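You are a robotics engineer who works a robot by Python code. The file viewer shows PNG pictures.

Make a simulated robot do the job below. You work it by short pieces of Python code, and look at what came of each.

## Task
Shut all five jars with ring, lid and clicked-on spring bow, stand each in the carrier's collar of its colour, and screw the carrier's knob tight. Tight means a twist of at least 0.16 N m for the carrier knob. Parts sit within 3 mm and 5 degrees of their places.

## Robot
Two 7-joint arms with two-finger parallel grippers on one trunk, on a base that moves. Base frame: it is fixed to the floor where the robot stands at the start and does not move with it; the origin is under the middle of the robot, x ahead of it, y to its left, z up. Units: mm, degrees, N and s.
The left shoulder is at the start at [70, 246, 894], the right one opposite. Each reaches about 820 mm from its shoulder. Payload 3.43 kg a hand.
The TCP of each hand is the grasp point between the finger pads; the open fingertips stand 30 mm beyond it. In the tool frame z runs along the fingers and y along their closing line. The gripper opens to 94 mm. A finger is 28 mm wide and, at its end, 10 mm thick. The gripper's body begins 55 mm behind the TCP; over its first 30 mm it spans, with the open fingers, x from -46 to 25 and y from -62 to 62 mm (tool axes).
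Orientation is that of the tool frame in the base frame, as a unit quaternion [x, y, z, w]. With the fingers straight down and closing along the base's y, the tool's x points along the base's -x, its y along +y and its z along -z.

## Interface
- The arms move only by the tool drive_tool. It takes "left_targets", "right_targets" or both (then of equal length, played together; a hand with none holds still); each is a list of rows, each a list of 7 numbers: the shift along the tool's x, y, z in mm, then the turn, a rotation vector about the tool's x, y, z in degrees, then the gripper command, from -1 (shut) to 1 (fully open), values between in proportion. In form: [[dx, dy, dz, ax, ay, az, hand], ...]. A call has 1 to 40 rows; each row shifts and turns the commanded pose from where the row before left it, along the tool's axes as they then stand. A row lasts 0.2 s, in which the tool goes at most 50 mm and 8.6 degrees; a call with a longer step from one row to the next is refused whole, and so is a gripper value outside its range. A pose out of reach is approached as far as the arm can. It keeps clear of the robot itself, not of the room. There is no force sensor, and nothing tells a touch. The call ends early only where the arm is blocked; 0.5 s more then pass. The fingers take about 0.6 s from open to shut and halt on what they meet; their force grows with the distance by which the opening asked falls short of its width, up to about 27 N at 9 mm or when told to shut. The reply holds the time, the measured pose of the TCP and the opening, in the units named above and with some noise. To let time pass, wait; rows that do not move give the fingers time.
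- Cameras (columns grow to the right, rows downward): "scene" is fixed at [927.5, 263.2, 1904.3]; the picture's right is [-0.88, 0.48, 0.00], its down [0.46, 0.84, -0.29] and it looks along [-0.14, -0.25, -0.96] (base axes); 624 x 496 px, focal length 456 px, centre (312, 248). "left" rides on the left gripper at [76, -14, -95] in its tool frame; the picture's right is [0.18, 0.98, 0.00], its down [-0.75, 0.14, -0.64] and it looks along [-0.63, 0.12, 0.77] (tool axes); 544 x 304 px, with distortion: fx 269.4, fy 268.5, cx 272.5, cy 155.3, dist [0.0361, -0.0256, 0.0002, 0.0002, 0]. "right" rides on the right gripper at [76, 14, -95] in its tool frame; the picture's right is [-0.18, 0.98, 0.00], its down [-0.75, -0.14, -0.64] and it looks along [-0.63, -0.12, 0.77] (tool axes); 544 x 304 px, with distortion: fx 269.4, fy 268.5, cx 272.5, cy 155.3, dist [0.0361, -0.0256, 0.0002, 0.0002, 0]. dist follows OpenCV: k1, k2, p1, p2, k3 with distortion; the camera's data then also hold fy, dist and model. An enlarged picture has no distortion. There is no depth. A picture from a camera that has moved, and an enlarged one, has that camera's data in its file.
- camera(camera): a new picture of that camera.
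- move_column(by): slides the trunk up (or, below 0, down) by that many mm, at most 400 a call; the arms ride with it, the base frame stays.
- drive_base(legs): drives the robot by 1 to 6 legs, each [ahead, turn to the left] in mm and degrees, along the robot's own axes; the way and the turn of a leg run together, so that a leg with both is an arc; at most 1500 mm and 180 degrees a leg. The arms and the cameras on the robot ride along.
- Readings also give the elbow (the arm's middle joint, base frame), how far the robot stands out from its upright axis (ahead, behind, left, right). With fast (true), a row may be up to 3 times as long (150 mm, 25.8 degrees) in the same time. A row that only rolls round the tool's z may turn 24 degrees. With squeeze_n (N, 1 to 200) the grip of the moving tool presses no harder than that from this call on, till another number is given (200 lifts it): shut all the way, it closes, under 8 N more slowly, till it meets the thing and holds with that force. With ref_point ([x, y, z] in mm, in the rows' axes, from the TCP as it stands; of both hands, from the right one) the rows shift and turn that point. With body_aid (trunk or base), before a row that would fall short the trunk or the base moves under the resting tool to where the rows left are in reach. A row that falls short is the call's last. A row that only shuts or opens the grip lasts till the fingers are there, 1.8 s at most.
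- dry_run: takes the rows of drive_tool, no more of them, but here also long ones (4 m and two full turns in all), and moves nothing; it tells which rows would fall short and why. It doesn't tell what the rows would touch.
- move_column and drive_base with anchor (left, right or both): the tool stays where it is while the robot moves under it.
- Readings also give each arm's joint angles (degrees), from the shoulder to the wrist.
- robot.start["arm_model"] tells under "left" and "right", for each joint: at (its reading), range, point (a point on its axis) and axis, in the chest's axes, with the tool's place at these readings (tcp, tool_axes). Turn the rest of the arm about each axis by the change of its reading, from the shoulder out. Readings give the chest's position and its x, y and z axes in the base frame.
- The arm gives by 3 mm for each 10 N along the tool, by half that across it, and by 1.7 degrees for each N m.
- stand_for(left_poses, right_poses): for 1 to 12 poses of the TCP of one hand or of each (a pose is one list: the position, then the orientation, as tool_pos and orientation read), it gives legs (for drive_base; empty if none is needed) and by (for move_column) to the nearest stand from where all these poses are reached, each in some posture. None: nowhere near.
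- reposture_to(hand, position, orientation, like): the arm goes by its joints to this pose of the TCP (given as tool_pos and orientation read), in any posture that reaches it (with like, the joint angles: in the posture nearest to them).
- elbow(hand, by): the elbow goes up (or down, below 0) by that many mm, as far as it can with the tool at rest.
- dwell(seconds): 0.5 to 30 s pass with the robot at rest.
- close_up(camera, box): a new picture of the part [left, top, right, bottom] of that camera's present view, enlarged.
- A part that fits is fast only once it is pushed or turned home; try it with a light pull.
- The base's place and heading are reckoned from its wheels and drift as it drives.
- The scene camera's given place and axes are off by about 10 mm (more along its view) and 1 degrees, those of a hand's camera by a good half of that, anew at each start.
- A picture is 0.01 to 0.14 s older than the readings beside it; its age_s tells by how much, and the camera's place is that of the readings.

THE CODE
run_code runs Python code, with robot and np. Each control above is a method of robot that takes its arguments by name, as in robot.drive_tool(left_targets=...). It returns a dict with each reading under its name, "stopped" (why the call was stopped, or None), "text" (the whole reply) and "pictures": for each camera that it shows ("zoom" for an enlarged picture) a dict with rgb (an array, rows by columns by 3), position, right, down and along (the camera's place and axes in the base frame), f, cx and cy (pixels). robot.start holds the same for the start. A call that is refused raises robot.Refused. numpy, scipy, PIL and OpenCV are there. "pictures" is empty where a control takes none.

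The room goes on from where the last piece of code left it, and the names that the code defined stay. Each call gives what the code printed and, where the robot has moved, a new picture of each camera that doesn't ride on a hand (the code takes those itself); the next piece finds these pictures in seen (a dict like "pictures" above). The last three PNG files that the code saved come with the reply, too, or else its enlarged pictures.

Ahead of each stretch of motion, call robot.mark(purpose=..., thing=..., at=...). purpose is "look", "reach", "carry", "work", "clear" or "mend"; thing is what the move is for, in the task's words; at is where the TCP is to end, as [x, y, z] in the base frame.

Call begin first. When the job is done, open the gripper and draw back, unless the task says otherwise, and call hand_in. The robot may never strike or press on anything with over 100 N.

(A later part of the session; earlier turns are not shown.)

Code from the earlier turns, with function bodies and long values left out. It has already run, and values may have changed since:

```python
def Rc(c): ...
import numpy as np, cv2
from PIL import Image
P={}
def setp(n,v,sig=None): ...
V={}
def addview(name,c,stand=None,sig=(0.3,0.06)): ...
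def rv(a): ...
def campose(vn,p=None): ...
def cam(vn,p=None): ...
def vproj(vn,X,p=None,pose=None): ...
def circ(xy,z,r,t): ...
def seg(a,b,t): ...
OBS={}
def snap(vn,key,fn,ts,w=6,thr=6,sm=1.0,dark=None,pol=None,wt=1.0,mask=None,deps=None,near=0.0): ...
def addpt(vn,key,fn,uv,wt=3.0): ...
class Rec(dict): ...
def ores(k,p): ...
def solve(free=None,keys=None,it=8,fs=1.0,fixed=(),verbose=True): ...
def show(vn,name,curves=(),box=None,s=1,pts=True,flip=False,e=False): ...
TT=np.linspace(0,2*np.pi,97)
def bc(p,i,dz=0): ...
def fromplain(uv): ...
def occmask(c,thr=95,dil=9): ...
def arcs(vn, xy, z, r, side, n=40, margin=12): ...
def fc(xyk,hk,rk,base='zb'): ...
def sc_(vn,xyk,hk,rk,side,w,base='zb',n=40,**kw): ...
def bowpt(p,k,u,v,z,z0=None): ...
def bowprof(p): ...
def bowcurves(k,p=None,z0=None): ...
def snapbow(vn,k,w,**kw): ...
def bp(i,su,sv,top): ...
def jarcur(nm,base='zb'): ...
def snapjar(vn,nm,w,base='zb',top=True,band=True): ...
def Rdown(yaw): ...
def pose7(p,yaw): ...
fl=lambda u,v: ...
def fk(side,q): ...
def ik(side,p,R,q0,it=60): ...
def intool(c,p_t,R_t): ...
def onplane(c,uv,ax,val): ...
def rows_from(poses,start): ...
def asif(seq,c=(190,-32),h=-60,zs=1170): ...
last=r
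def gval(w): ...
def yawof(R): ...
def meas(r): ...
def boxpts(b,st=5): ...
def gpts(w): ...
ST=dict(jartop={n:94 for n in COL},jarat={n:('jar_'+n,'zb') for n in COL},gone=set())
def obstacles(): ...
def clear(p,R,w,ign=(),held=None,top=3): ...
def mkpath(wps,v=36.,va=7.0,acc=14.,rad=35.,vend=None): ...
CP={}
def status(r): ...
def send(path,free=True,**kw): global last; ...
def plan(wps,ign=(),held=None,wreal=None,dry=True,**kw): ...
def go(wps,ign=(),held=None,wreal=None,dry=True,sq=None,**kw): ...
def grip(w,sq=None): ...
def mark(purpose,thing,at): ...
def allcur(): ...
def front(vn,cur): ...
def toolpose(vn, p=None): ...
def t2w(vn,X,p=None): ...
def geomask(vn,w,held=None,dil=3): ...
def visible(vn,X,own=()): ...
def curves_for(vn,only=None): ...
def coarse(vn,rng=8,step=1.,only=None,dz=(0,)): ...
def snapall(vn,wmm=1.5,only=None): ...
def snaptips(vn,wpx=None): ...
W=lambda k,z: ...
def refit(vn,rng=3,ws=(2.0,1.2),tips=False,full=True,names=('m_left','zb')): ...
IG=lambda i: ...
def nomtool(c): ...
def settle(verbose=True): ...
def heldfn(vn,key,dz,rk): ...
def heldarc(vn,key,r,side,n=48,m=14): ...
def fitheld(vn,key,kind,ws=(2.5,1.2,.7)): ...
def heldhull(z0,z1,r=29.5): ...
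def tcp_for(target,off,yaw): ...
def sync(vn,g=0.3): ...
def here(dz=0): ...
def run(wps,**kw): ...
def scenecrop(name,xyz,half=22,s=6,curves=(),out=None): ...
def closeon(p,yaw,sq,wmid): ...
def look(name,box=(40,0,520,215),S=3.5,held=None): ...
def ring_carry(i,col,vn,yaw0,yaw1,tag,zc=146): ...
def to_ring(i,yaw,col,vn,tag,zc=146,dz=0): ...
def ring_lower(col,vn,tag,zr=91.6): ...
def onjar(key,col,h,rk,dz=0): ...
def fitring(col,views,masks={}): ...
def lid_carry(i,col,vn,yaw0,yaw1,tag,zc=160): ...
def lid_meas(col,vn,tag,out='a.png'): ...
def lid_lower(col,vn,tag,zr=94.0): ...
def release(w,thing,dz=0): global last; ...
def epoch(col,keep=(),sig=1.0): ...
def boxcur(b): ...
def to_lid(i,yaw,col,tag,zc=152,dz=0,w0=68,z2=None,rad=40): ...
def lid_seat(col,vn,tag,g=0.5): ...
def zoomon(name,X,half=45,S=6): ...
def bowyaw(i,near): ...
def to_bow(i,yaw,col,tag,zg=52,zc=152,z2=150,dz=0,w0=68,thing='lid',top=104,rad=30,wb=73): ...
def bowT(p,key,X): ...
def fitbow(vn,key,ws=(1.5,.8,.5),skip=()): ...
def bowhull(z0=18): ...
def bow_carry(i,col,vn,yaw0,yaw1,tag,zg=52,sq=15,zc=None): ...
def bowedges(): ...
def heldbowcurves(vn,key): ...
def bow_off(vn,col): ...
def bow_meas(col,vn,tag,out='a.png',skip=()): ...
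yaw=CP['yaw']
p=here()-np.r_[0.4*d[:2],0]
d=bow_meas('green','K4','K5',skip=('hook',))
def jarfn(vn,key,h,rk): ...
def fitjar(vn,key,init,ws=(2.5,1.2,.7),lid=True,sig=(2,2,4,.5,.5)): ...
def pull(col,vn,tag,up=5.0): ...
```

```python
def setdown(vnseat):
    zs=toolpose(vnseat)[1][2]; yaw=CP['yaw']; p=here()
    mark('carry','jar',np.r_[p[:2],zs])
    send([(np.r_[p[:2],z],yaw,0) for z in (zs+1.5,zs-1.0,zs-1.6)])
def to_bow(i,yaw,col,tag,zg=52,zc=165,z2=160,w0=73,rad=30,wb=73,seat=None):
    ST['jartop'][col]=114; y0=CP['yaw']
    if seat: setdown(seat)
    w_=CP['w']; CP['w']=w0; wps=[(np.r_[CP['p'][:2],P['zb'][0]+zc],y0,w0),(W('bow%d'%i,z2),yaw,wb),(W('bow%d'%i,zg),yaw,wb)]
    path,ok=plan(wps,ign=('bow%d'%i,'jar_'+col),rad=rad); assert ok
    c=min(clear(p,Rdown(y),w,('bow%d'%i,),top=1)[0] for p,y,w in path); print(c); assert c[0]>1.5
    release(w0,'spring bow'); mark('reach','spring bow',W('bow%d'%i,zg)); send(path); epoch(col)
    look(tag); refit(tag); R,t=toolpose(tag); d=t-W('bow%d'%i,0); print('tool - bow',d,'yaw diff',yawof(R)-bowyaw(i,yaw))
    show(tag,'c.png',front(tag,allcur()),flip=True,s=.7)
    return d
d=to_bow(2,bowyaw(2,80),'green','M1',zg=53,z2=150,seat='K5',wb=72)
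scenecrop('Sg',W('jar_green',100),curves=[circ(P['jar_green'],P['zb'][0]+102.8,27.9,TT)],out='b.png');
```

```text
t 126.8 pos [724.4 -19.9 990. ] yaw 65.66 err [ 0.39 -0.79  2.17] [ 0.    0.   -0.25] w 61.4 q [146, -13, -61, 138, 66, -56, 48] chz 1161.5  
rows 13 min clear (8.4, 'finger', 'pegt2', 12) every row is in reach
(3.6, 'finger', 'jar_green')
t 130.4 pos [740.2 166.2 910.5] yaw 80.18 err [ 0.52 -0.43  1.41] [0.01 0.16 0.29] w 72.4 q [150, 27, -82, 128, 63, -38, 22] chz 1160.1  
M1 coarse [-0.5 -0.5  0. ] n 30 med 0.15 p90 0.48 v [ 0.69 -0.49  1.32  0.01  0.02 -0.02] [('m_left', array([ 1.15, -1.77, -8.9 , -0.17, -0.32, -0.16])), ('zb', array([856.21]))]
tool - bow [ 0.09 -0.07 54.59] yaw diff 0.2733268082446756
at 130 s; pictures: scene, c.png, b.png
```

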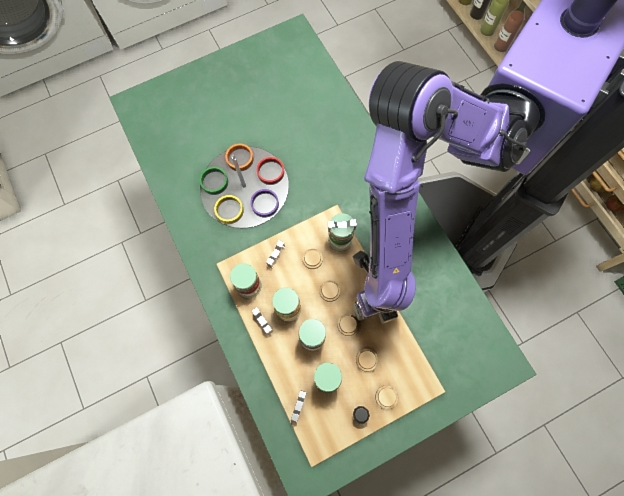

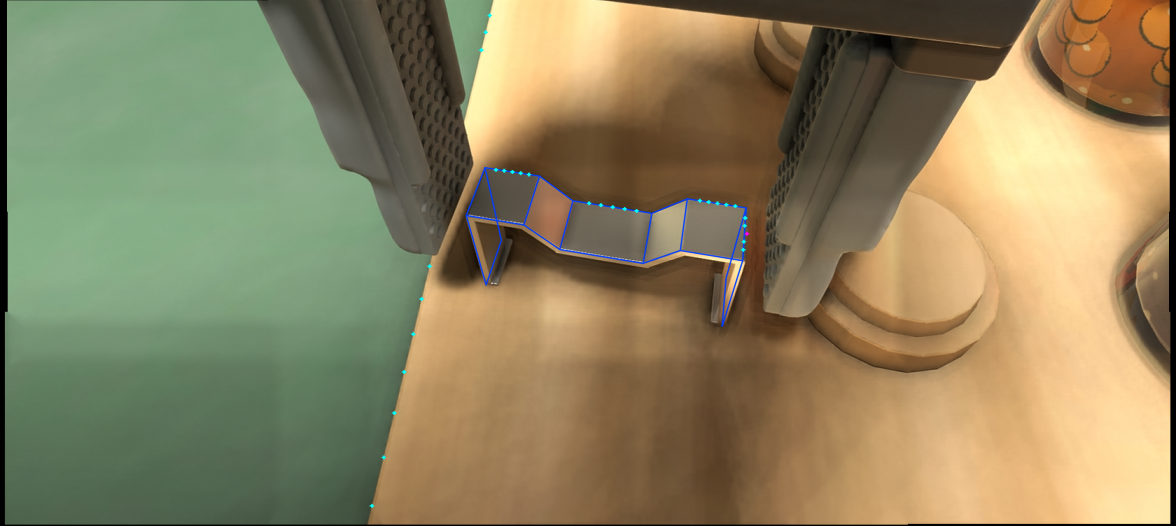

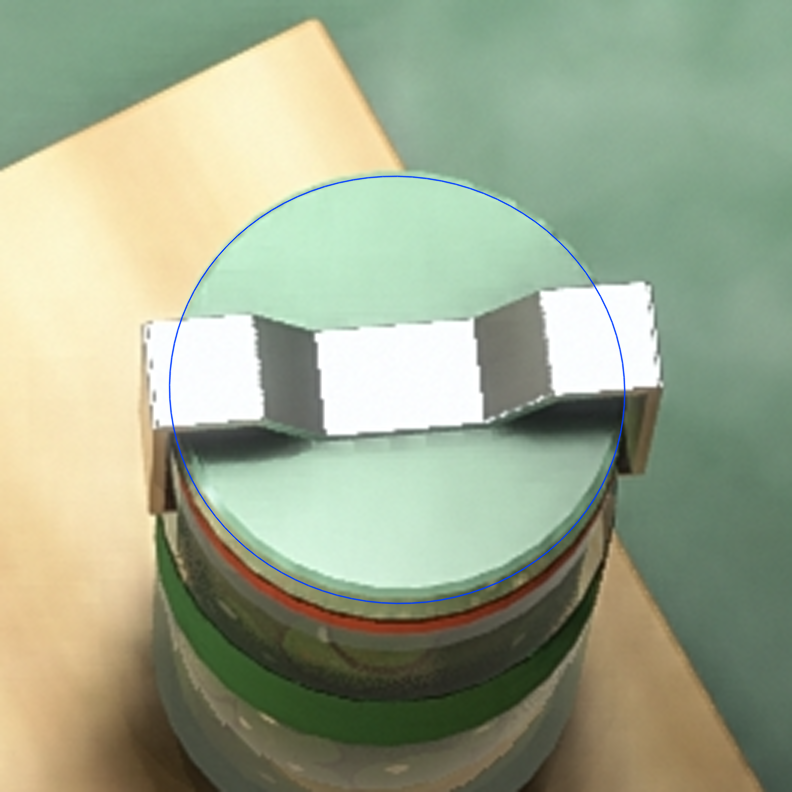

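```python
def bow_carry(i,col,vn,yaw0,yaw1,tag,zg=52,sq=15,zc=None,rad=22):
    sync(vn); closeon(W('bow%d'%i,zg),yaw0,sq,68)
    assert 57<last['left_grip_width']<63
    ST['gone'].add('bow%d'%i); zc=zc or zg+124
    mark('carry','spring bow',W('jar_'+col,zg+81))
    run([(W('bow%d'%i,zc),yaw0,0),(W('jar_'+col,zc),yaw1,0),(W('jar_'+col,zg+108),yaw1,0)],ign=('bow%d'%i,),held=(31,zg),wreal=61,rad=rad)
    look(tag,held=bowhull(zg-34)); refit(tag,names=('m_left','zb','jar_'+col))
    k='h'+tag; setp(k,[0,0,zg-32.4,0,0,0],[2,.5,1.5,1,2,1]); cur=fitbow(tag,k,ws=(2,1,.6,.4))
    show(tag,'b.png',front(tag,allcur())+cur+[circ(P['jar_'+col],P['zb'][0]+103.4,27.4,TT)],flip=True,s=.8)
    return bow_off(tag,col)
def bow_step(col,vn,tag,d,zdip,g,first):
    sync(vn); yaw=CP['yaw']; p=here()-np.r_[g*d[:2],0]
    run([(p+[0,0,-first],yaw,0),(p+[0,0,-(d[2]-zdip)],yaw,0)],ign=('jar_'+col,),v=5.5,va=2,acc=5)
    return bow_meas(col,vn,tag,skip=('hook',))
d=bow_carry(2,'purple','M1',bowyaw(2,80),48,'M2',zg=52.5)
if np.linalg.norm(d[:2])<3.5: d=bow_step('purple','M2','M3',d,121,.6,2)
```

```text
t 131.7 pos [740.4 165.2 908.9] yaw 79.93 err [ 0.9  -1.37  0.19] [ 0.48 -0.04  0.  ] w 61.7 q [150, 27, -82, 128, 63, -38, 22] chz 1160.1  
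rows 12 min clear (4.0, 'held', 'jar_purple', 11) every row is in reach
t 134.5 pos [ 897.3  152.8 1015.3] yaw 48.01 err [ 1.59 -0.67 -1.41] [ 0.3  -0.12  0.01] w 61.3 q [148, 27, -81, 95, 52, -67, 29] chz 1160.2  
M2 coarse [0.5 0.  0. ] n 129 med 0.18 p90 1.18 v [ 0.45  0.32 -1.21 -0.    0.1  -0.02] [('m_left', array([ 1.13, -1.78, -8.89, -0.18, -0.31, -0.16])), ('zb', array([856.24])), ('jar_purple', array([895.68, 153.43]))]
hM2 [ 0.82 -0.21 18.66 -0.09  0.28 -0.26] sd [0.09 0.06 0.14 0.15 0.17 0.13] n 118 med 0.33
M2 bow centre - jar [-0.58 -0.39] tool axes [0.68 0.17] dip underside z 130.85 tool z - cmd z -0.95
rows 3 min clear (43.4, 'finger', 'jar_yellow', 2) every row is in reach
t 135.5 pos [ 896.5  152.7 1005.5] yaw 48.01 err [ 0.62 -1.31 -0.4 ] [ 0.3  -0.12  0.03] w 61.3 q [147, 28, -80, 95, 52, -66, 28] chz 1160.2  
M3 coarse [1. 0. 0.] n 129 med 0.21 p90 1.16 v [-1.18 -0.11  0.1  -0.    0.03 -0.1 ] []
hM3 [ 0.71 -0.18 18.8   0.13  0.32 -0.1 ] sd [0.1  0.07 0.15 0.2  0.18 0.15] n 100 med 0.36
M3 bow centre - jar [ 0.04 -0.54] tool axes [ 0.37 -0.38] dip underside z 120.66 tool z - cmd z -0.21
at 135 s; pictures: scene, b.png, a.png
```

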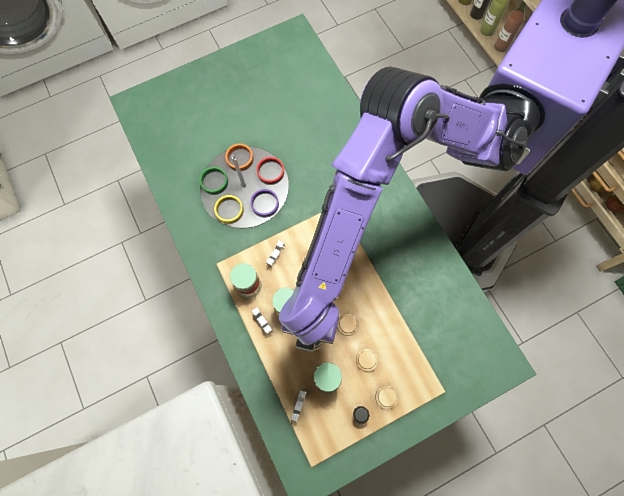

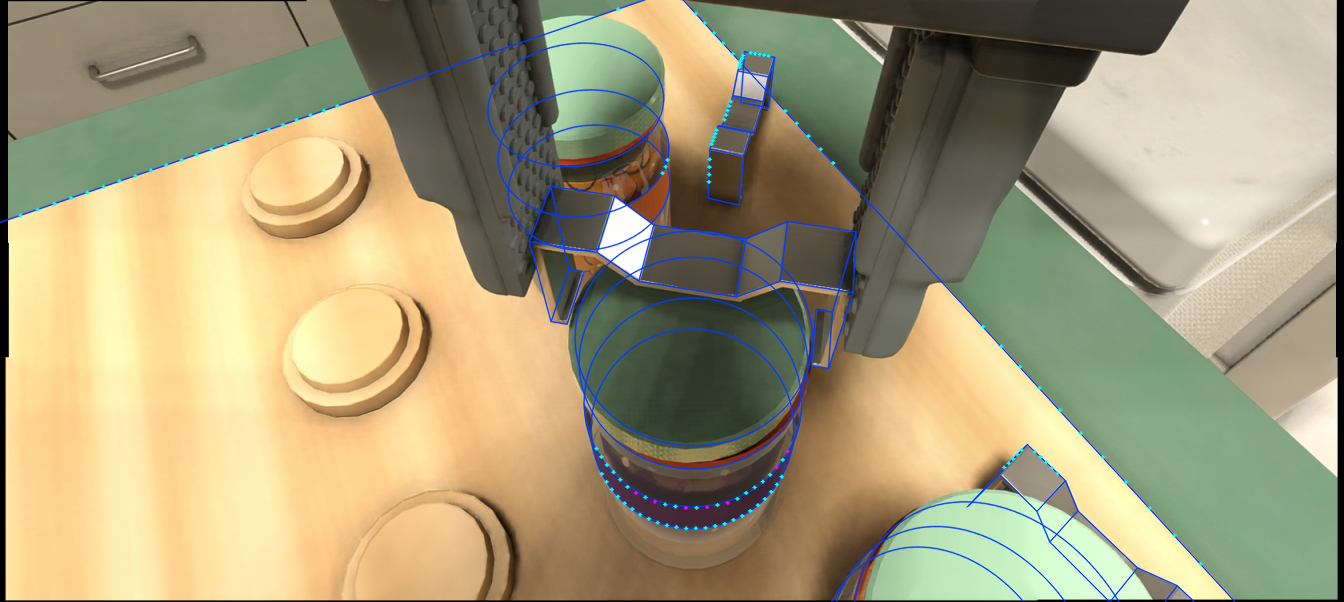

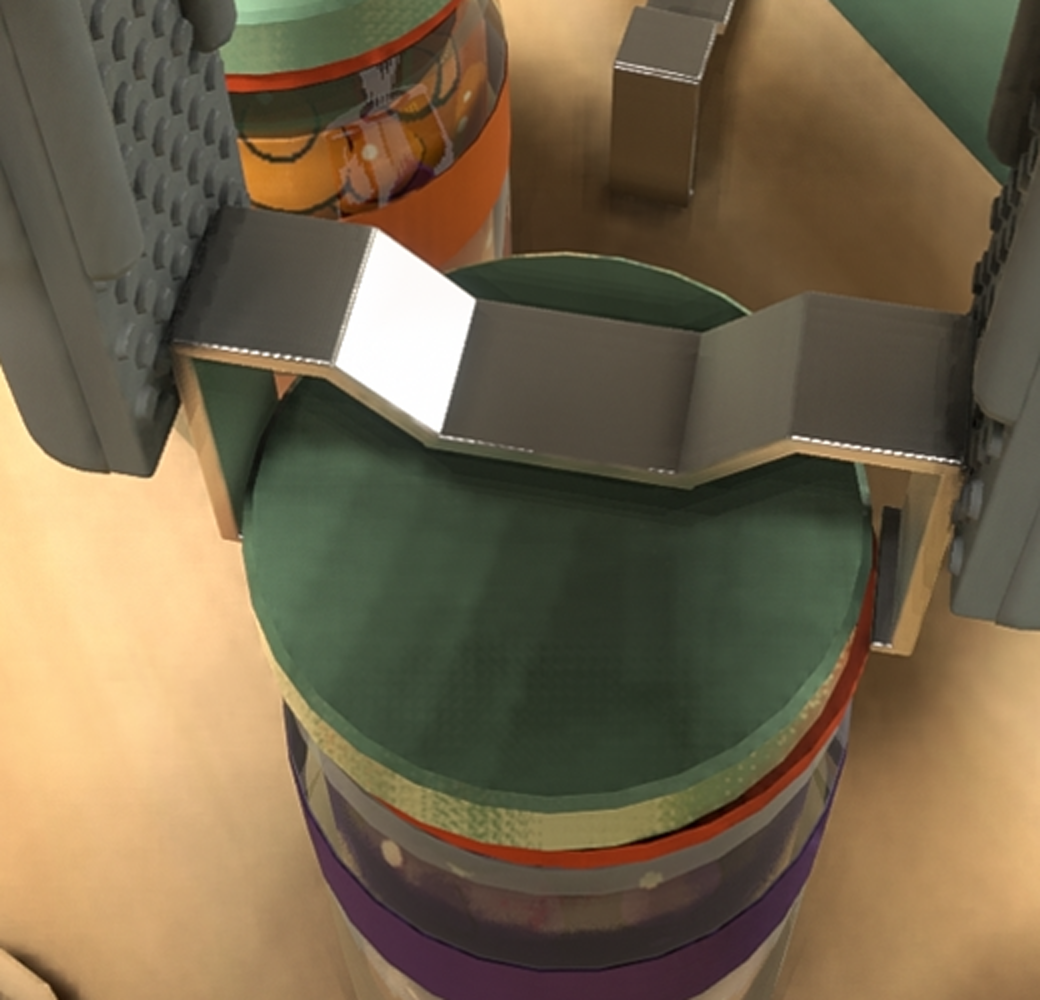

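```python
def fitlid(col,views,h=103.3,tag=''):
    key='lo_'+col; setp(key,np.zeros(5),[2,2,2,4,4]); ks=set(); k0=ST['jarat'][col][0]
    for w in (2.5,1.2,.7):
        for vn in views:
            sc=V[vn]['f']/np.linalg.norm(campose(vn)[1]-W(k0,100))
            for j,(rk,dz,side) in enumerate([('r_lid',0,'far'),('r_lidb',-8.57,'near'),('r_lidb',-0.9,'near')]):
                ts=arcs(vn,P[k0],0,P[rk][0],side,48)
                if len(ts)==0: continue
                fn=onjar(key,col,h,rk,dz); ts=ts[visible(vn,fn(P,ts),('jar_'+col,))]
                if len(ts)>1 and snap(vn,('lo',col,j),fn,ts,w=max(2,w*sc),near=.5,thr=4): ks.add((vn,('lo',col,j)))
        ks={k for k in ks if k in OBS}; SD=solve(free=[key],keys=list(ks),fs=1,verbose=False)
    rr=np.concatenate([ores(k,P) for k in ks]); print(key,views,P[key],'sd',SD[key],'n',len(rr),'med %.2f'%np.median(abs(rr)))
    for k in ks: OBS.pop(k)
    return [onjar(key,col,h,rk,dz)(P,TT) for rk,dz in [('r_lid',0),('r_lidb',-8.57)]]
fitlid('purple',['H2','H3']); fitlid('purple',['M2']); cur=fitlid('purple',['M3']); print('tool axes',toolpose('M3')[0].T@P['lo_purple'][:3])
fitring('purple',['M2','M3','H2','H3']); print('tool axes',toolpose('M3')[0].T@P['ro_purple'][:3])
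show('M3','a.png',cur+[onjar('ro_purple','purple',94.8,'r_ring',dz)(P,TT) for dz in(0,-4)],box=(580,120,1100,620),s=2.2,flip=True,pts=False);
```

```text
lo_purple ['H2', 'H3'] [-0.91  0.53 -0.22 -0.62  0.4 ] sd [0.06 0.11 0.16 0.13 0.13] n 134 med 0.24
lo_purple ['M2'] [-0.97  0.56  0.07 -0.82  0.39] sd [0.16 0.26 0.96 0.55 0.62] n 47 med 0.20
lo_purple ['M3'] [-0.79  0.57 -0.21 -1.04  0.39] sd [0.17 0.29 1.01 0.56 0.65] n 45 med 0.25
tool axes [0.11 0.96 0.21]
ro_purple [ 0.6  -0.11 -0.56  0.33 -0.26] sd [0.08 0.09 0.43 0.84 0.67] n 112 med 0.40
tool axes [-0.32 -0.52  0.56]
at 135 s; pictures: a.png
```

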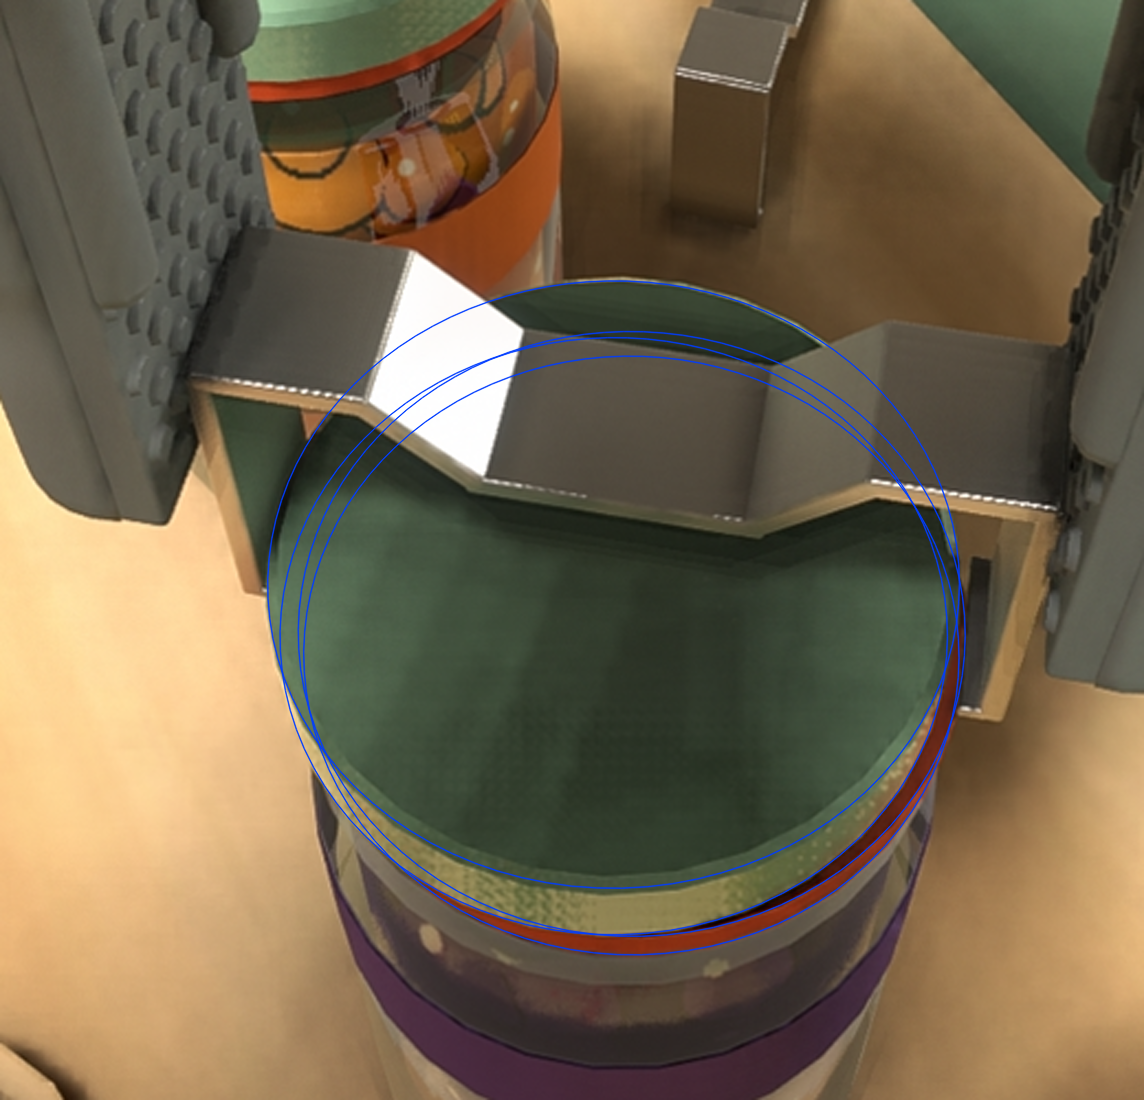

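```python
def bow_press(col,vn,tag,d,over=7.5):
    yaw=CP['yaw']; p=here()-np.r_[0.4*d[:2],0]
    tot=(d[2]-104.3)-(toolpose(vn)[1][2]-CP['p'][2])+over+0.6
    mark('work','spring bow',p+[0,0,-2])
    send([(p+[0,0,-z*tot],yaw,0) for z in (.17,.45,.75,1,1)],squeeze_n=200)
    return bow_meas(col,vn,tag,skip=('hook',),out='b.png')
d=bow_step('purple','M3','M4',d,105,.4,1.5); print(d)
if np.linalg.norm(d[:2])<1.6 and d[2]<107.5:
    d=bow_press('purple','M4','M5',d); res=pull('purple','M5','M6')
```

```text
rows 4 min clear (40.3, 'finger', 'jar_yellow', 3) every row is in reach
t 136.6 pos [897.  153.3 991.1] yaw 48.01 err [ 1.01 -0.57  1.06] [ 0.3  -0.12  0.02] w 61.3 q [147, 30, -79, 95, 52, -64, 27] chz 1160.3  
M4 coarse [ 0. -1.  0.] n 126 med 0.27 p90 1.46 v [-0.14  0.47  0.91  0.02  0.05 -0.  ] []
hM4 [ 0.63 -0.12 18.96  0.3   0.36 -0.07] sd [0.11 0.07 0.16 0.2  0.19 0.15] n 101 med 0.41
M4 bow centre - jar [ 0.39 -0.44] tool axes [ 0.07 -0.58] dip underside z 105.79 tool z - cmd z 0.96
[  0.39  -0.44 105.79]
t 137.6 pos [894.9 153.  990. ] yaw 47.80 err [-0.94 -1.04  8.6 ] [ 0.24 -0.27 -0.19] w 61.5 q [146, 30, -78, 95, 51, -63, 27] chz 1160.7  
M5 coarse [-1. -1.  0.] n 124 med 0.25 p90 1.96 v [ 1.13  0.84 -0.33  0.01 -0.02  0.03] []
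hM5 [ 0.62 -0.11 18.95  0.34  0.44 -0.02] sd [0.11 0.07 0.16 0.19 0.18 0.15] n 101 med 0.38
M5 bow centre - jar [-0.41 -0.44] tool axes [0.6  0.02] dip underside z 104.47 tool z - cmd z 8.26
jM5 [ 0.38  0.52 43.13  1.   -0.17] sd [0.16 0.13 0.39 0.22 0.13] n 75 med 0.41
t 138.8 pos [897.3 151.9 994.4] yaw 48.16 err [ 1.46 -2.14 -0.26] [ 0.15 -0.06  0.17] w 61.2 q [147, 29, -79, 95, 51, -64, 28] chz 1162.0  
M6 coarse [0.5 0.  0. ] n 81 med 0.21 p90 0.88 v [-0.45  0.61 -0.49 -0.   -0.03 -0.03] []
jM6 [ 0.46  0.65 43.09  1.26 -0.01] sd [0.15 0.12 0.38 0.19 0.12] n 75 med 0.32
hand rose 3.5, jar fell back in the hand by -0.0
at 139 s; pictures: scene, b.png, a.png
```

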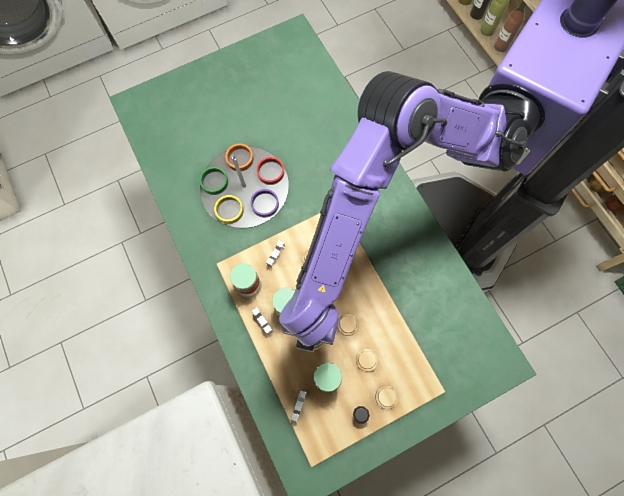

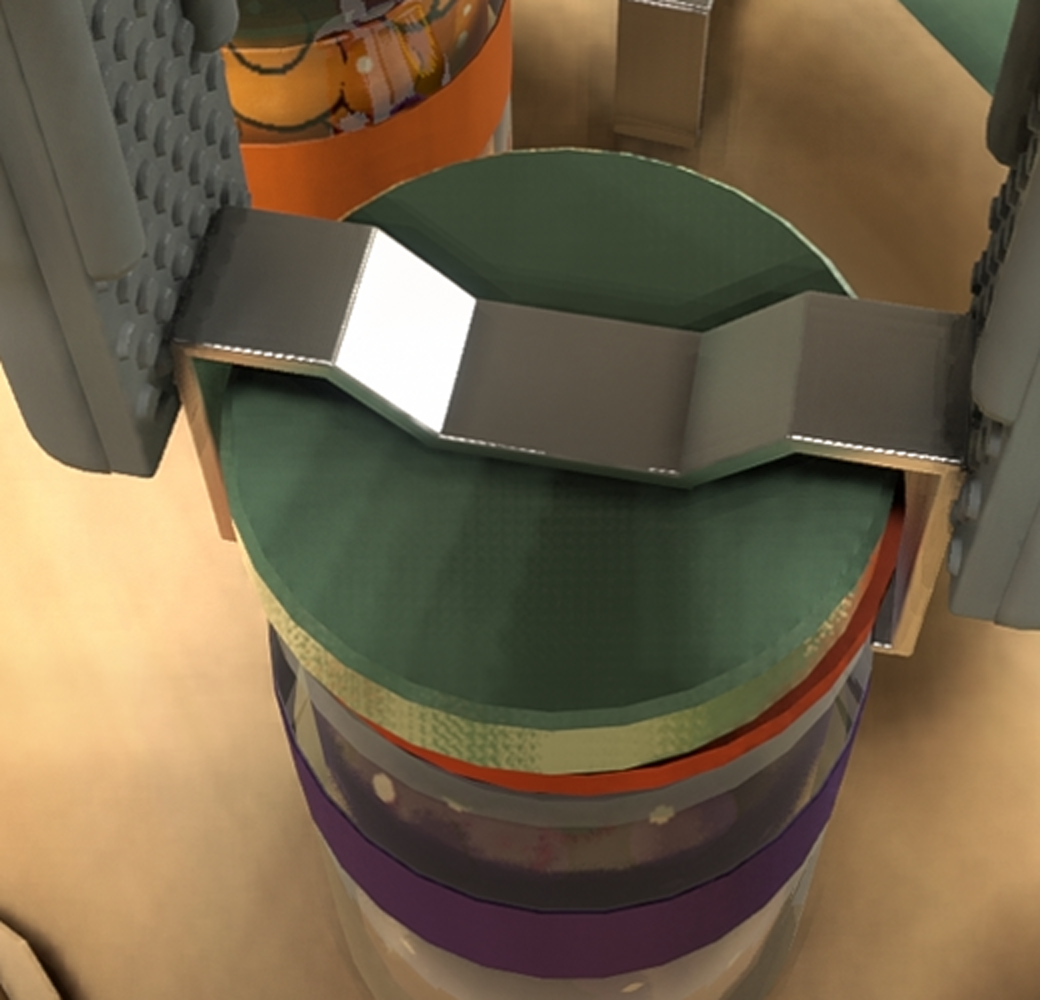

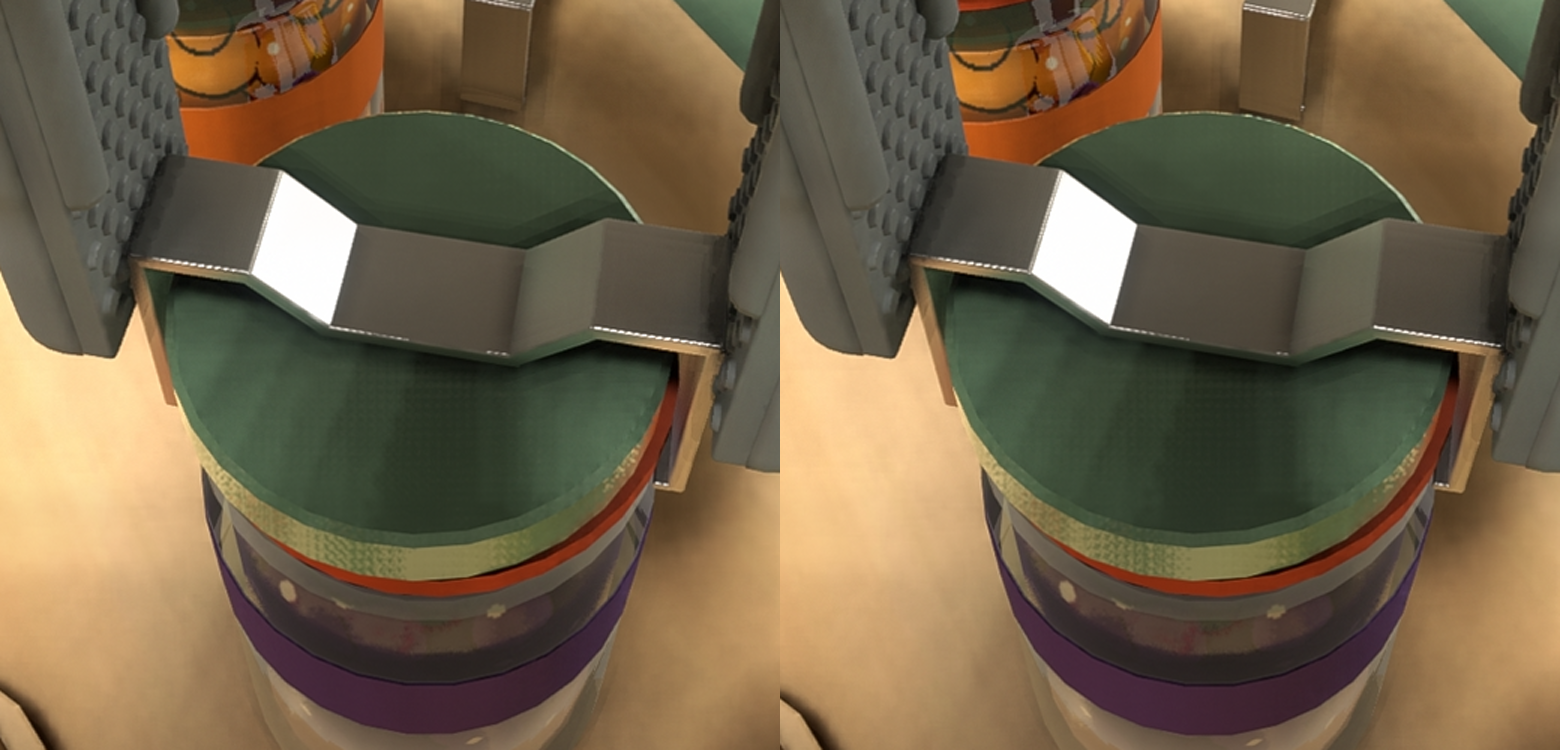

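```python
d=to_bow(4,bowyaw(4,-47),'purple','N1',zg=55,zc=168,z2=165,seat='M5',wb=71)
scenecrop('Sp',W('jar_purple',100),out='b.png');
```

```text
t 139.5 pos [897.3 152.8 990.8] yaw 47.80 err [ 1.46 -1.24  2.74] [ 0.24 -0.27 -0.19] w 61.2 q [147, 30, -79, 96, 51, -63, 27] chz 1161.0  
rows 21 min clear (5.3, 'finger', 'jar_orange', 17) every row is in reach
(4.2, 'finger', 'jar_purple')
t 144.6 pos [991.7 266.3 913.3] yaw -47.13 err [ 0.36 -0.39  2.06] [0.2  0.16 0.13] w 70.7 q [143, 67, -74, 48, 46, -75, -59] chz 1160.9  
N1 coarse [ 1.5 -0.5  0. ] n 62 med 0.18 p90 2.40 v [-1.11 -0.05 -0.75 -0.02  0.05  0.02] [('m_left', array([ 1.16, -1.77, -8.83, -0.18, -0.33, -0.15])), ('zb', array([856.15]))]
tool - bow [-1.27 -0.2  55.64] yaw diff 0.15994183195717682
at 145 s; pictures: scene, c.png, b.png
```

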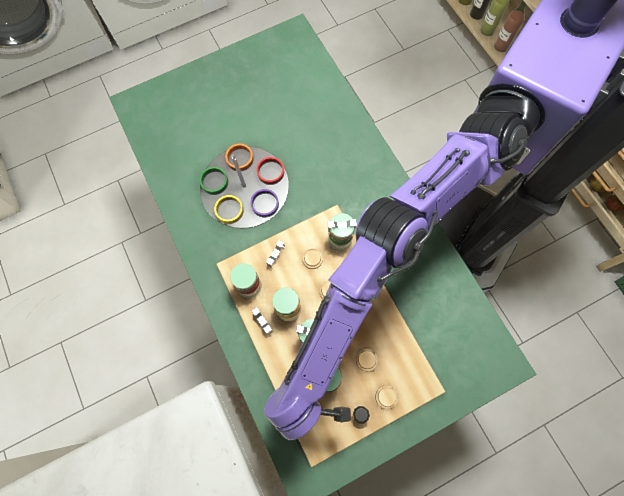

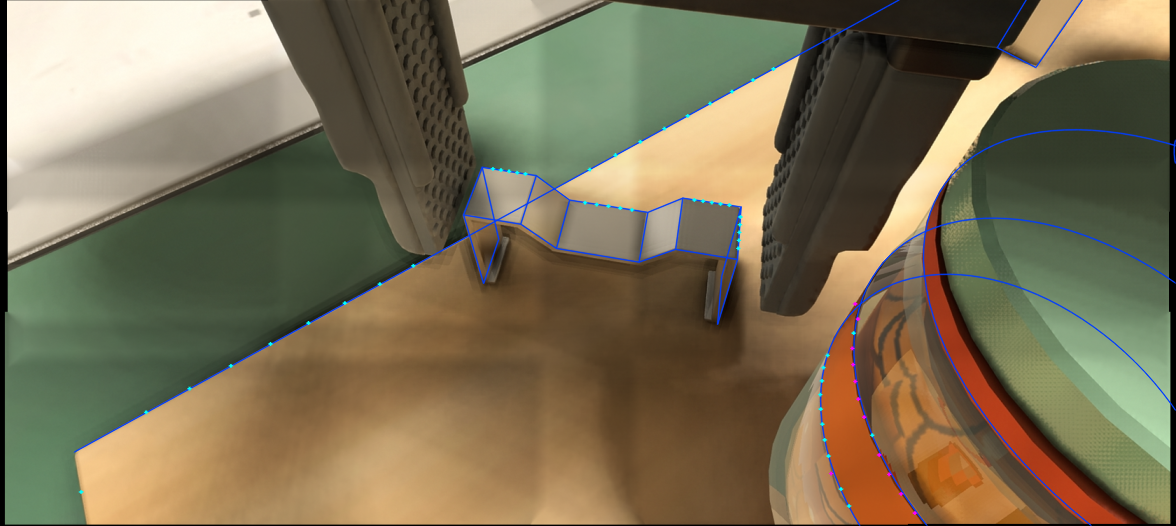

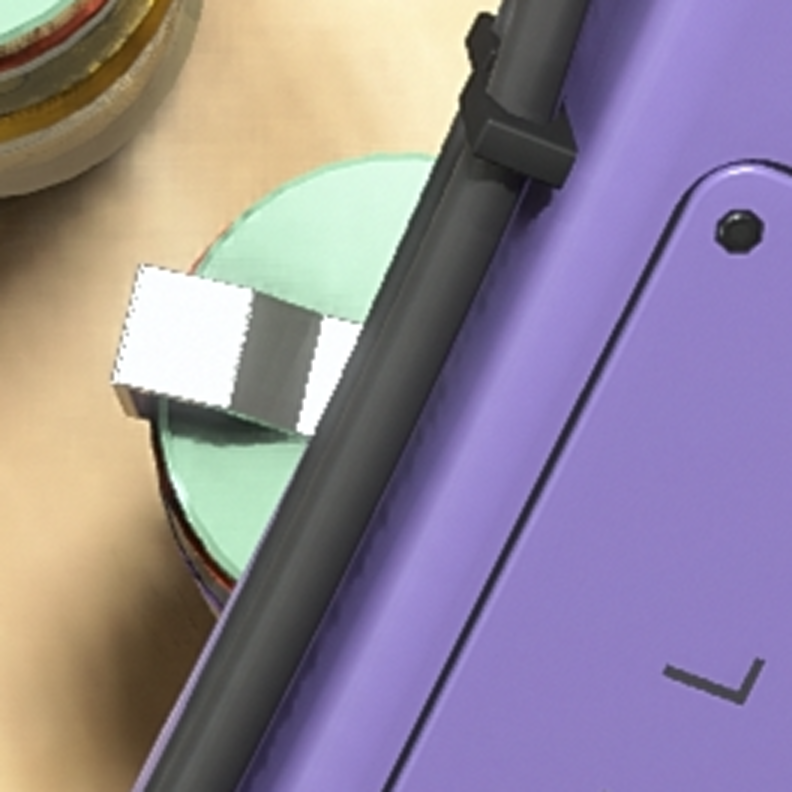

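```python
def bow_hover_aim(col,vn,d):
    fitlid(col,[vn]); ey=toolpose(vn)[0][:2,1]; a=float(P['lo_'+col][:2]@ey); print('lid offset along the bow %.2f'%a)
    return np.r_[d[:2]-0.5*a*ey,d[2]]
d=bow_carry(4,'orange','N1',bowyaw(4,-47),-48,'N2',zg=54.5,zc=180,rad=18); d=bow_hover_aim('orange','N2',d)
if np.linalg.norm(d[:2])<3.5: d=bow_step('orange','N2','N3',d,121,.6,2)
```

```text
t 145.6 pos [993.2 265.8 911.3] yaw -47.28 err [ 1.72 -0.91  0.65] [ 0.24  0.27 -0.01] w 61.8 q [143, 68, -74, 46, 46, -76, -58] chz 1160.9  
rows 10 min clear (4.0, 'held', 'jar_orange', 9) every row is in reach
t 148.0 pos [ 911.5  247.  1018.9] yaw -47.80 err [ 1.61 -0.47  0.25] [0.  0.  0.2] w 61.5 q [154, 40, -90, 81, 51, -73, -70] chz 1161.5  
N2 coarse [0.  0.5 0. ] n 114 med 0.19 p90 1.51 v [-0.12 -0.38  0.55  0.02 -0.02 -0.01] [('m_left', array([ 1.16, -1.77, -8.81, -0.18, -0.33, -0.15])), ('zb', array([856.12])), ('jar_orange', array([909.88, 247.51]))]
hN2 [ 0.34 -0.15 21.9  -0.01  0.47 -0.03] sd [0.1  0.07 0.15 0.16 0.17 0.14] n 117 med 0.41
N2 bow centre - jar [0.25 0.29] tool axes [0.05 0.37] dip underside z 130.56 tool z - cmd z -0.08
lo_orange ['N2'] [ -0.35   0.3    2.05 -10.47  -4.27] sd [0.24 0.2  0.96 0.89 0.85] n 45 med 1.03
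lid offset along the bow -0.05
rows 3 min clear (47.3, 'finger', 'jar_purple', 2) every row is in reach
t 149.0 pos [ 910.7  246.7 1009.5] yaw -47.80 err [ 0.26 -0.6   0.49] [0.   0.   0.12] w 61.5 q [153, 41, -90, 82, 50, -72, -71] chz 1161.4  
N3 coarse [ 1.  -0.5  0. ] n 113 med 0.21 p90 1.66 v [-0.81  0.54 -0.35  0.02  0.03  0.01] []
hN3 [ 0.53 -0.15 21.62  0.04  0.28  0.01] sd [0.11 0.07 0.16 0.2  0.18 0.15] n 102 med 0.50
N3 bow centre - jar [-0.14 -0.4 ] tool axes [-0.2  -0.38] dip underside z 121.79 tool z - cmd z 0.52
at 149 s; pictures: scene, b.png, a.png
```

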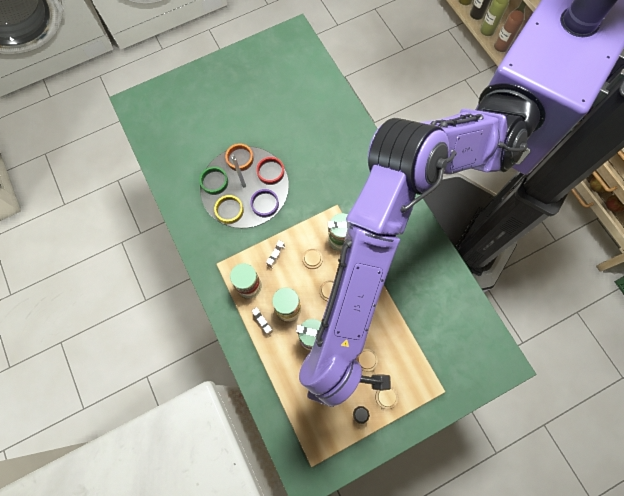

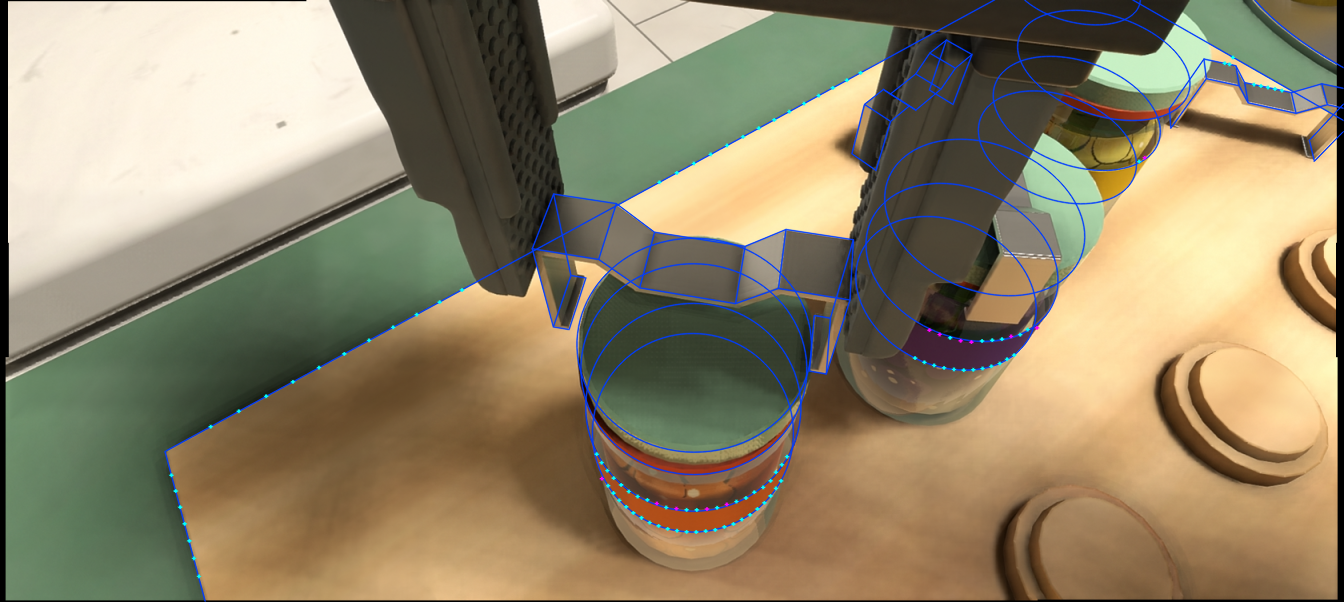

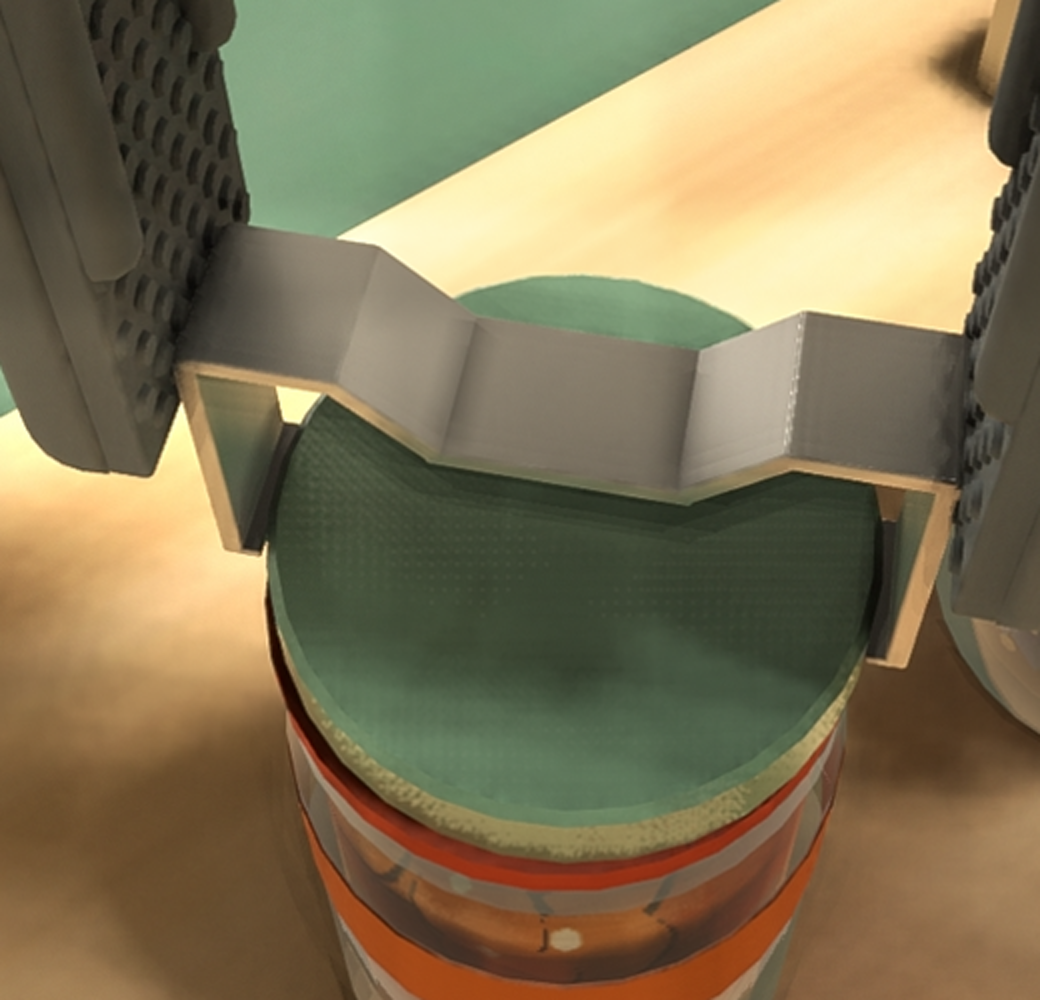

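```python
cur=fitlid('orange',['N3','N1']); print('tool axes',toolpose('N3')[0].T@P['lo_orange'][:3])
fitring('orange',['N3','N2','H2','G2']); print('tool axes',toolpose('N3')[0].T@P['ro_orange'][:3])
show('N3','a.png',cur+[onjar('ro_orange','orange',94.8,'r_ring',dz)(P,TT) for dz in(0,-4)],box=(580,120,1100,620),s=2,flip=True,pts=False);
```

```text
lo_orange ['N3', 'N1'] [ 0.13  0.03 -1.19  1.87 -5.29] sd [0.05 0.08 0.17 0.24 0.33] n 74 med 1.37
tool axes [-0.07  0.11  1.19]
ro_orange [-0.08  0.32  0.26  0.54 -0.8 ] sd [0.05 0.05 0.12 0.41 0.34] n 86 med 0.27
tool axes [ 0.29  0.16 -0.26]
at 149 s; pictures: a.png
```

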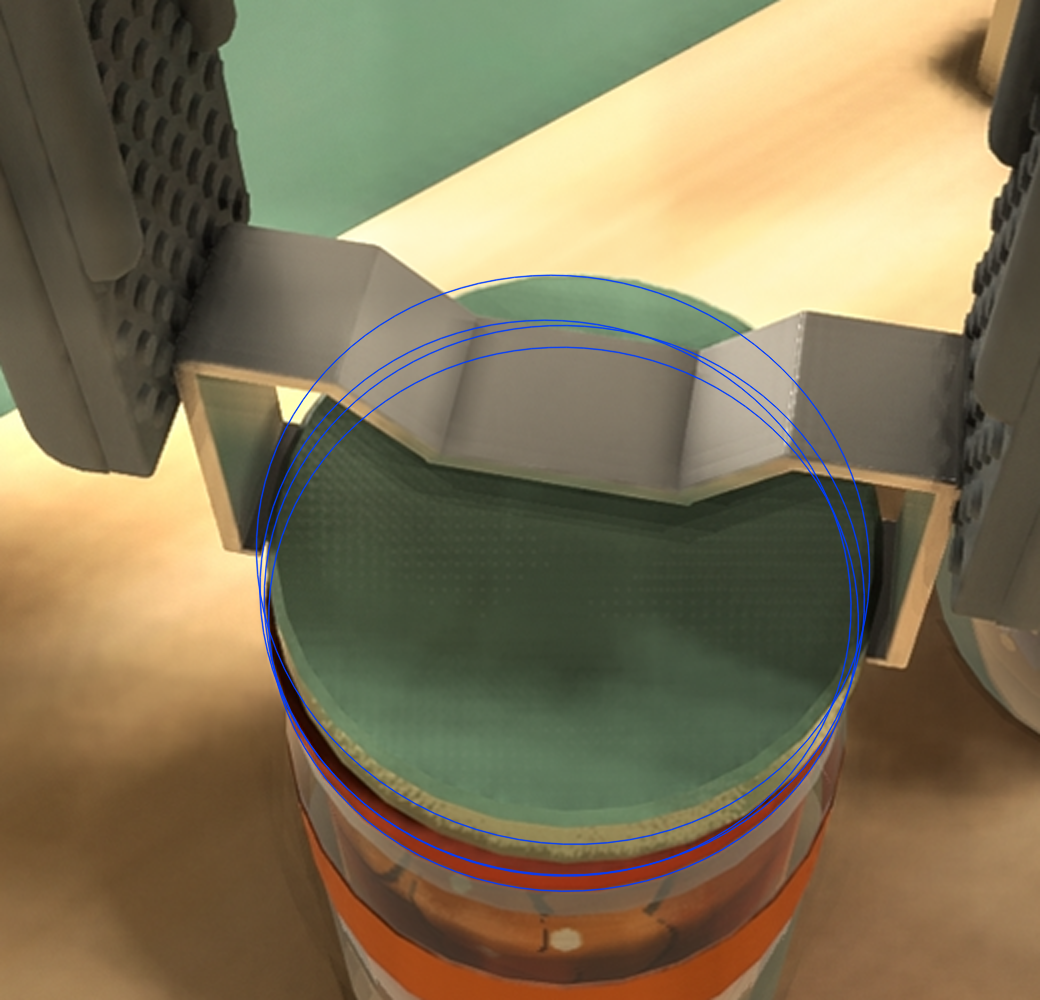

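```python
def fitlid(col,views,h=103.3,init=(0,0),ws=(2.0,1.0,.6),tilt=4):
    key='lo_'+col; setp(key,np.r_[init,0,0,0],[2,2,2,tilt,tilt]); ks=set(); k0=ST['jarat'][col][0]
    for w in ws:
        for vn in views:
            sc=V[vn]['f']/np.linalg.norm(campose(vn)[1]-W(k0,100))
            for j,(rk,dz,side) in enumerate([('r_lid',0,'far'),('r_lidb',-8.57,'near'),('r_lidb',-0.9,'near')]):
                ts=arcs(vn,P[k0],0,P[rk][0],side,48)
                if len(ts)==0: continue
                fn=onjar(key,col,h,rk,dz); ts=ts[visible(vn,fn(P,ts),('jar_'+col,))]
                if len(ts)>1 and snap(vn,('lo',col,j),fn,ts,w=max(2,w*sc),near=.5,thr=3): ks.add((vn,('lo',col,j)))
        ks={k for k in ks if k in OBS}; SD=solve(free=[key],keys=list(ks),fs=1,verbose=False)
    rr=np.concatenate([ores(k,P) for k in ks]); print(key,views,P[key],'sd',SD[key],'n',len(rr),'med %.2f'%np.median(abs(rr)))
    for k in ks: OBS.pop(k)
    return [onjar(key,col,h,rk,dz)(P,TT) for rk,dz in [('r_lid',0),('r_lidb',-8.57)]]
fitlid('orange',['So','M2','H2'],init=(.5,-1.1),ws=(1,.7,.5))
cur=fitlid('orange',['N3'],init=P['lo_orange'][:2],ws=(.8,.6,.5)); print('tool axes',toolpose('N3')[0].T@P['lo_orange'][:3])
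show('N3','a.png',cur,box=(580,120,1100,620),s=1.6,flip=True,pts=False);
```

```text
lo_orange ['So', 'M2', 'H2'] [ 0.18 -0.68 -0.29 -0.49  0.2 ] sd [0.07 0.09 0.12 0.23 0.24] n 125 med 0.44
lo_orange ['N3'] [ 0.29 -1.05 -0.11  0.73  0.5 ] sd [0.28 0.21 1.09 0.58 0.56] n 43 med 0.19
tool axes [-0.97 -0.49  0.11]
at 149 s; pictures: a.png
```

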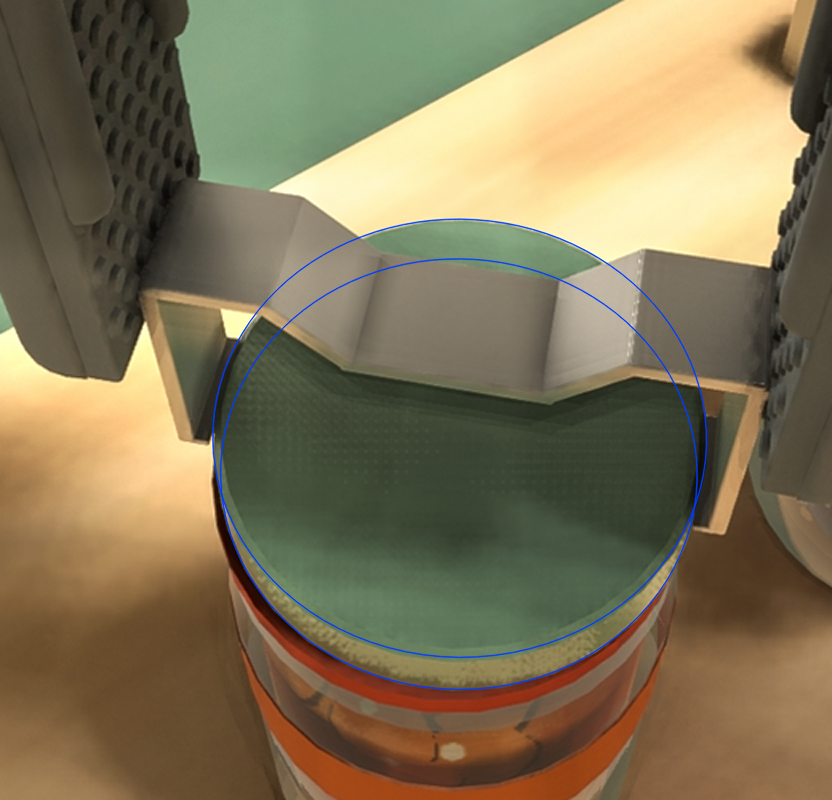

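```python
d=bow_step('orange','N3','N4',d,105,.6,1.5); print(d)
if np.linalg.norm(d[:2])<1.6 and d[2]<107.5:
    d=bow_press('orange','N4','N5',d); res=pull('orange','N5','N6')
```

```text
rows 5 min clear (46.1, 'finger', 'jar_purple', 1) every row is in reach
t 150.4 pos [911.  247.4 994.6] yaw -47.80 err [0.6  0.47 1.86] [ 0.06 -0.15  0.06] w 61.5 q [153, 42, -88, 82, 50, -70, -72] chz 1161.5  
N4 coarse [0.5 0.5 0. ] n 110 med 0.26 p90 1.57 v [ 0.26 -0.7  -0.9   0.03  0.03  0.08] []
hN4 [ 0.64 -0.15 21.44  0.06  0.07  0.01] sd [0.11 0.07 0.16 0.19 0.18 0.15] n 102 med 0.32
N4 bow centre - jar [0.33 0.35] tool axes [0.03 0.48] dip underside z 105.66 tool z - cmd z 0.47
[  0.33   0.35 105.66]
t 151.5 pos [911.1 247.1 994.4] yaw -47.90 err [ 0.83  0.31 10.65] [ 0.21 -0.09 -0.04] w 61.4 q [153, 43, -88, 81, 50, -69, -72] chz 1160.5  
N5 coarse [1.  0.5 0. ] n 110 med 0.22 p90 1.40 v [-0.52 -0.73 -0.38  0.04  0.04  0.01] []
hN5 [ 0.61 -0.13 21.41  0.15  0.32  0.03] sd [0.11 0.07 0.16 0.19 0.18 0.15] n 102 med 0.35
N5 bow centre - jar [-0.44  0.21] tool axes [ 0.45 -0.18] dip underside z 104.40 tool z - cmd z 8.18
jN5 [-0.34 -0.37 45.13 -0.33  0.82] sd [0.15 0.13 0.35 0.22 0.13] n 74 med 0.30
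t 152.6 pos [912.3 246.6 995.2] yaw -47.90 err [ 2.03 -0.19 -1.73] [ 0.    0.   -0.04] w 61.4 q [152, 42, -89, 82, 51, -70, -72] chz 1159.3  
N6 coarse [-0.5  0.   0. ] n 63 med 0.14 p90 0.49 v [ 0.6  -0.29  0.01  0.04  0.01  0.04] []
jN6 [-0.39 -0.42 45.22 -0.47  0.9 ] sd [0.14 0.13 0.35 0.21 0.13] n 74 med 0.27
hand rose 2.7, jar fell back in the hand by 0.1
at 153 s; pictures: scene, b.png, a.png
```

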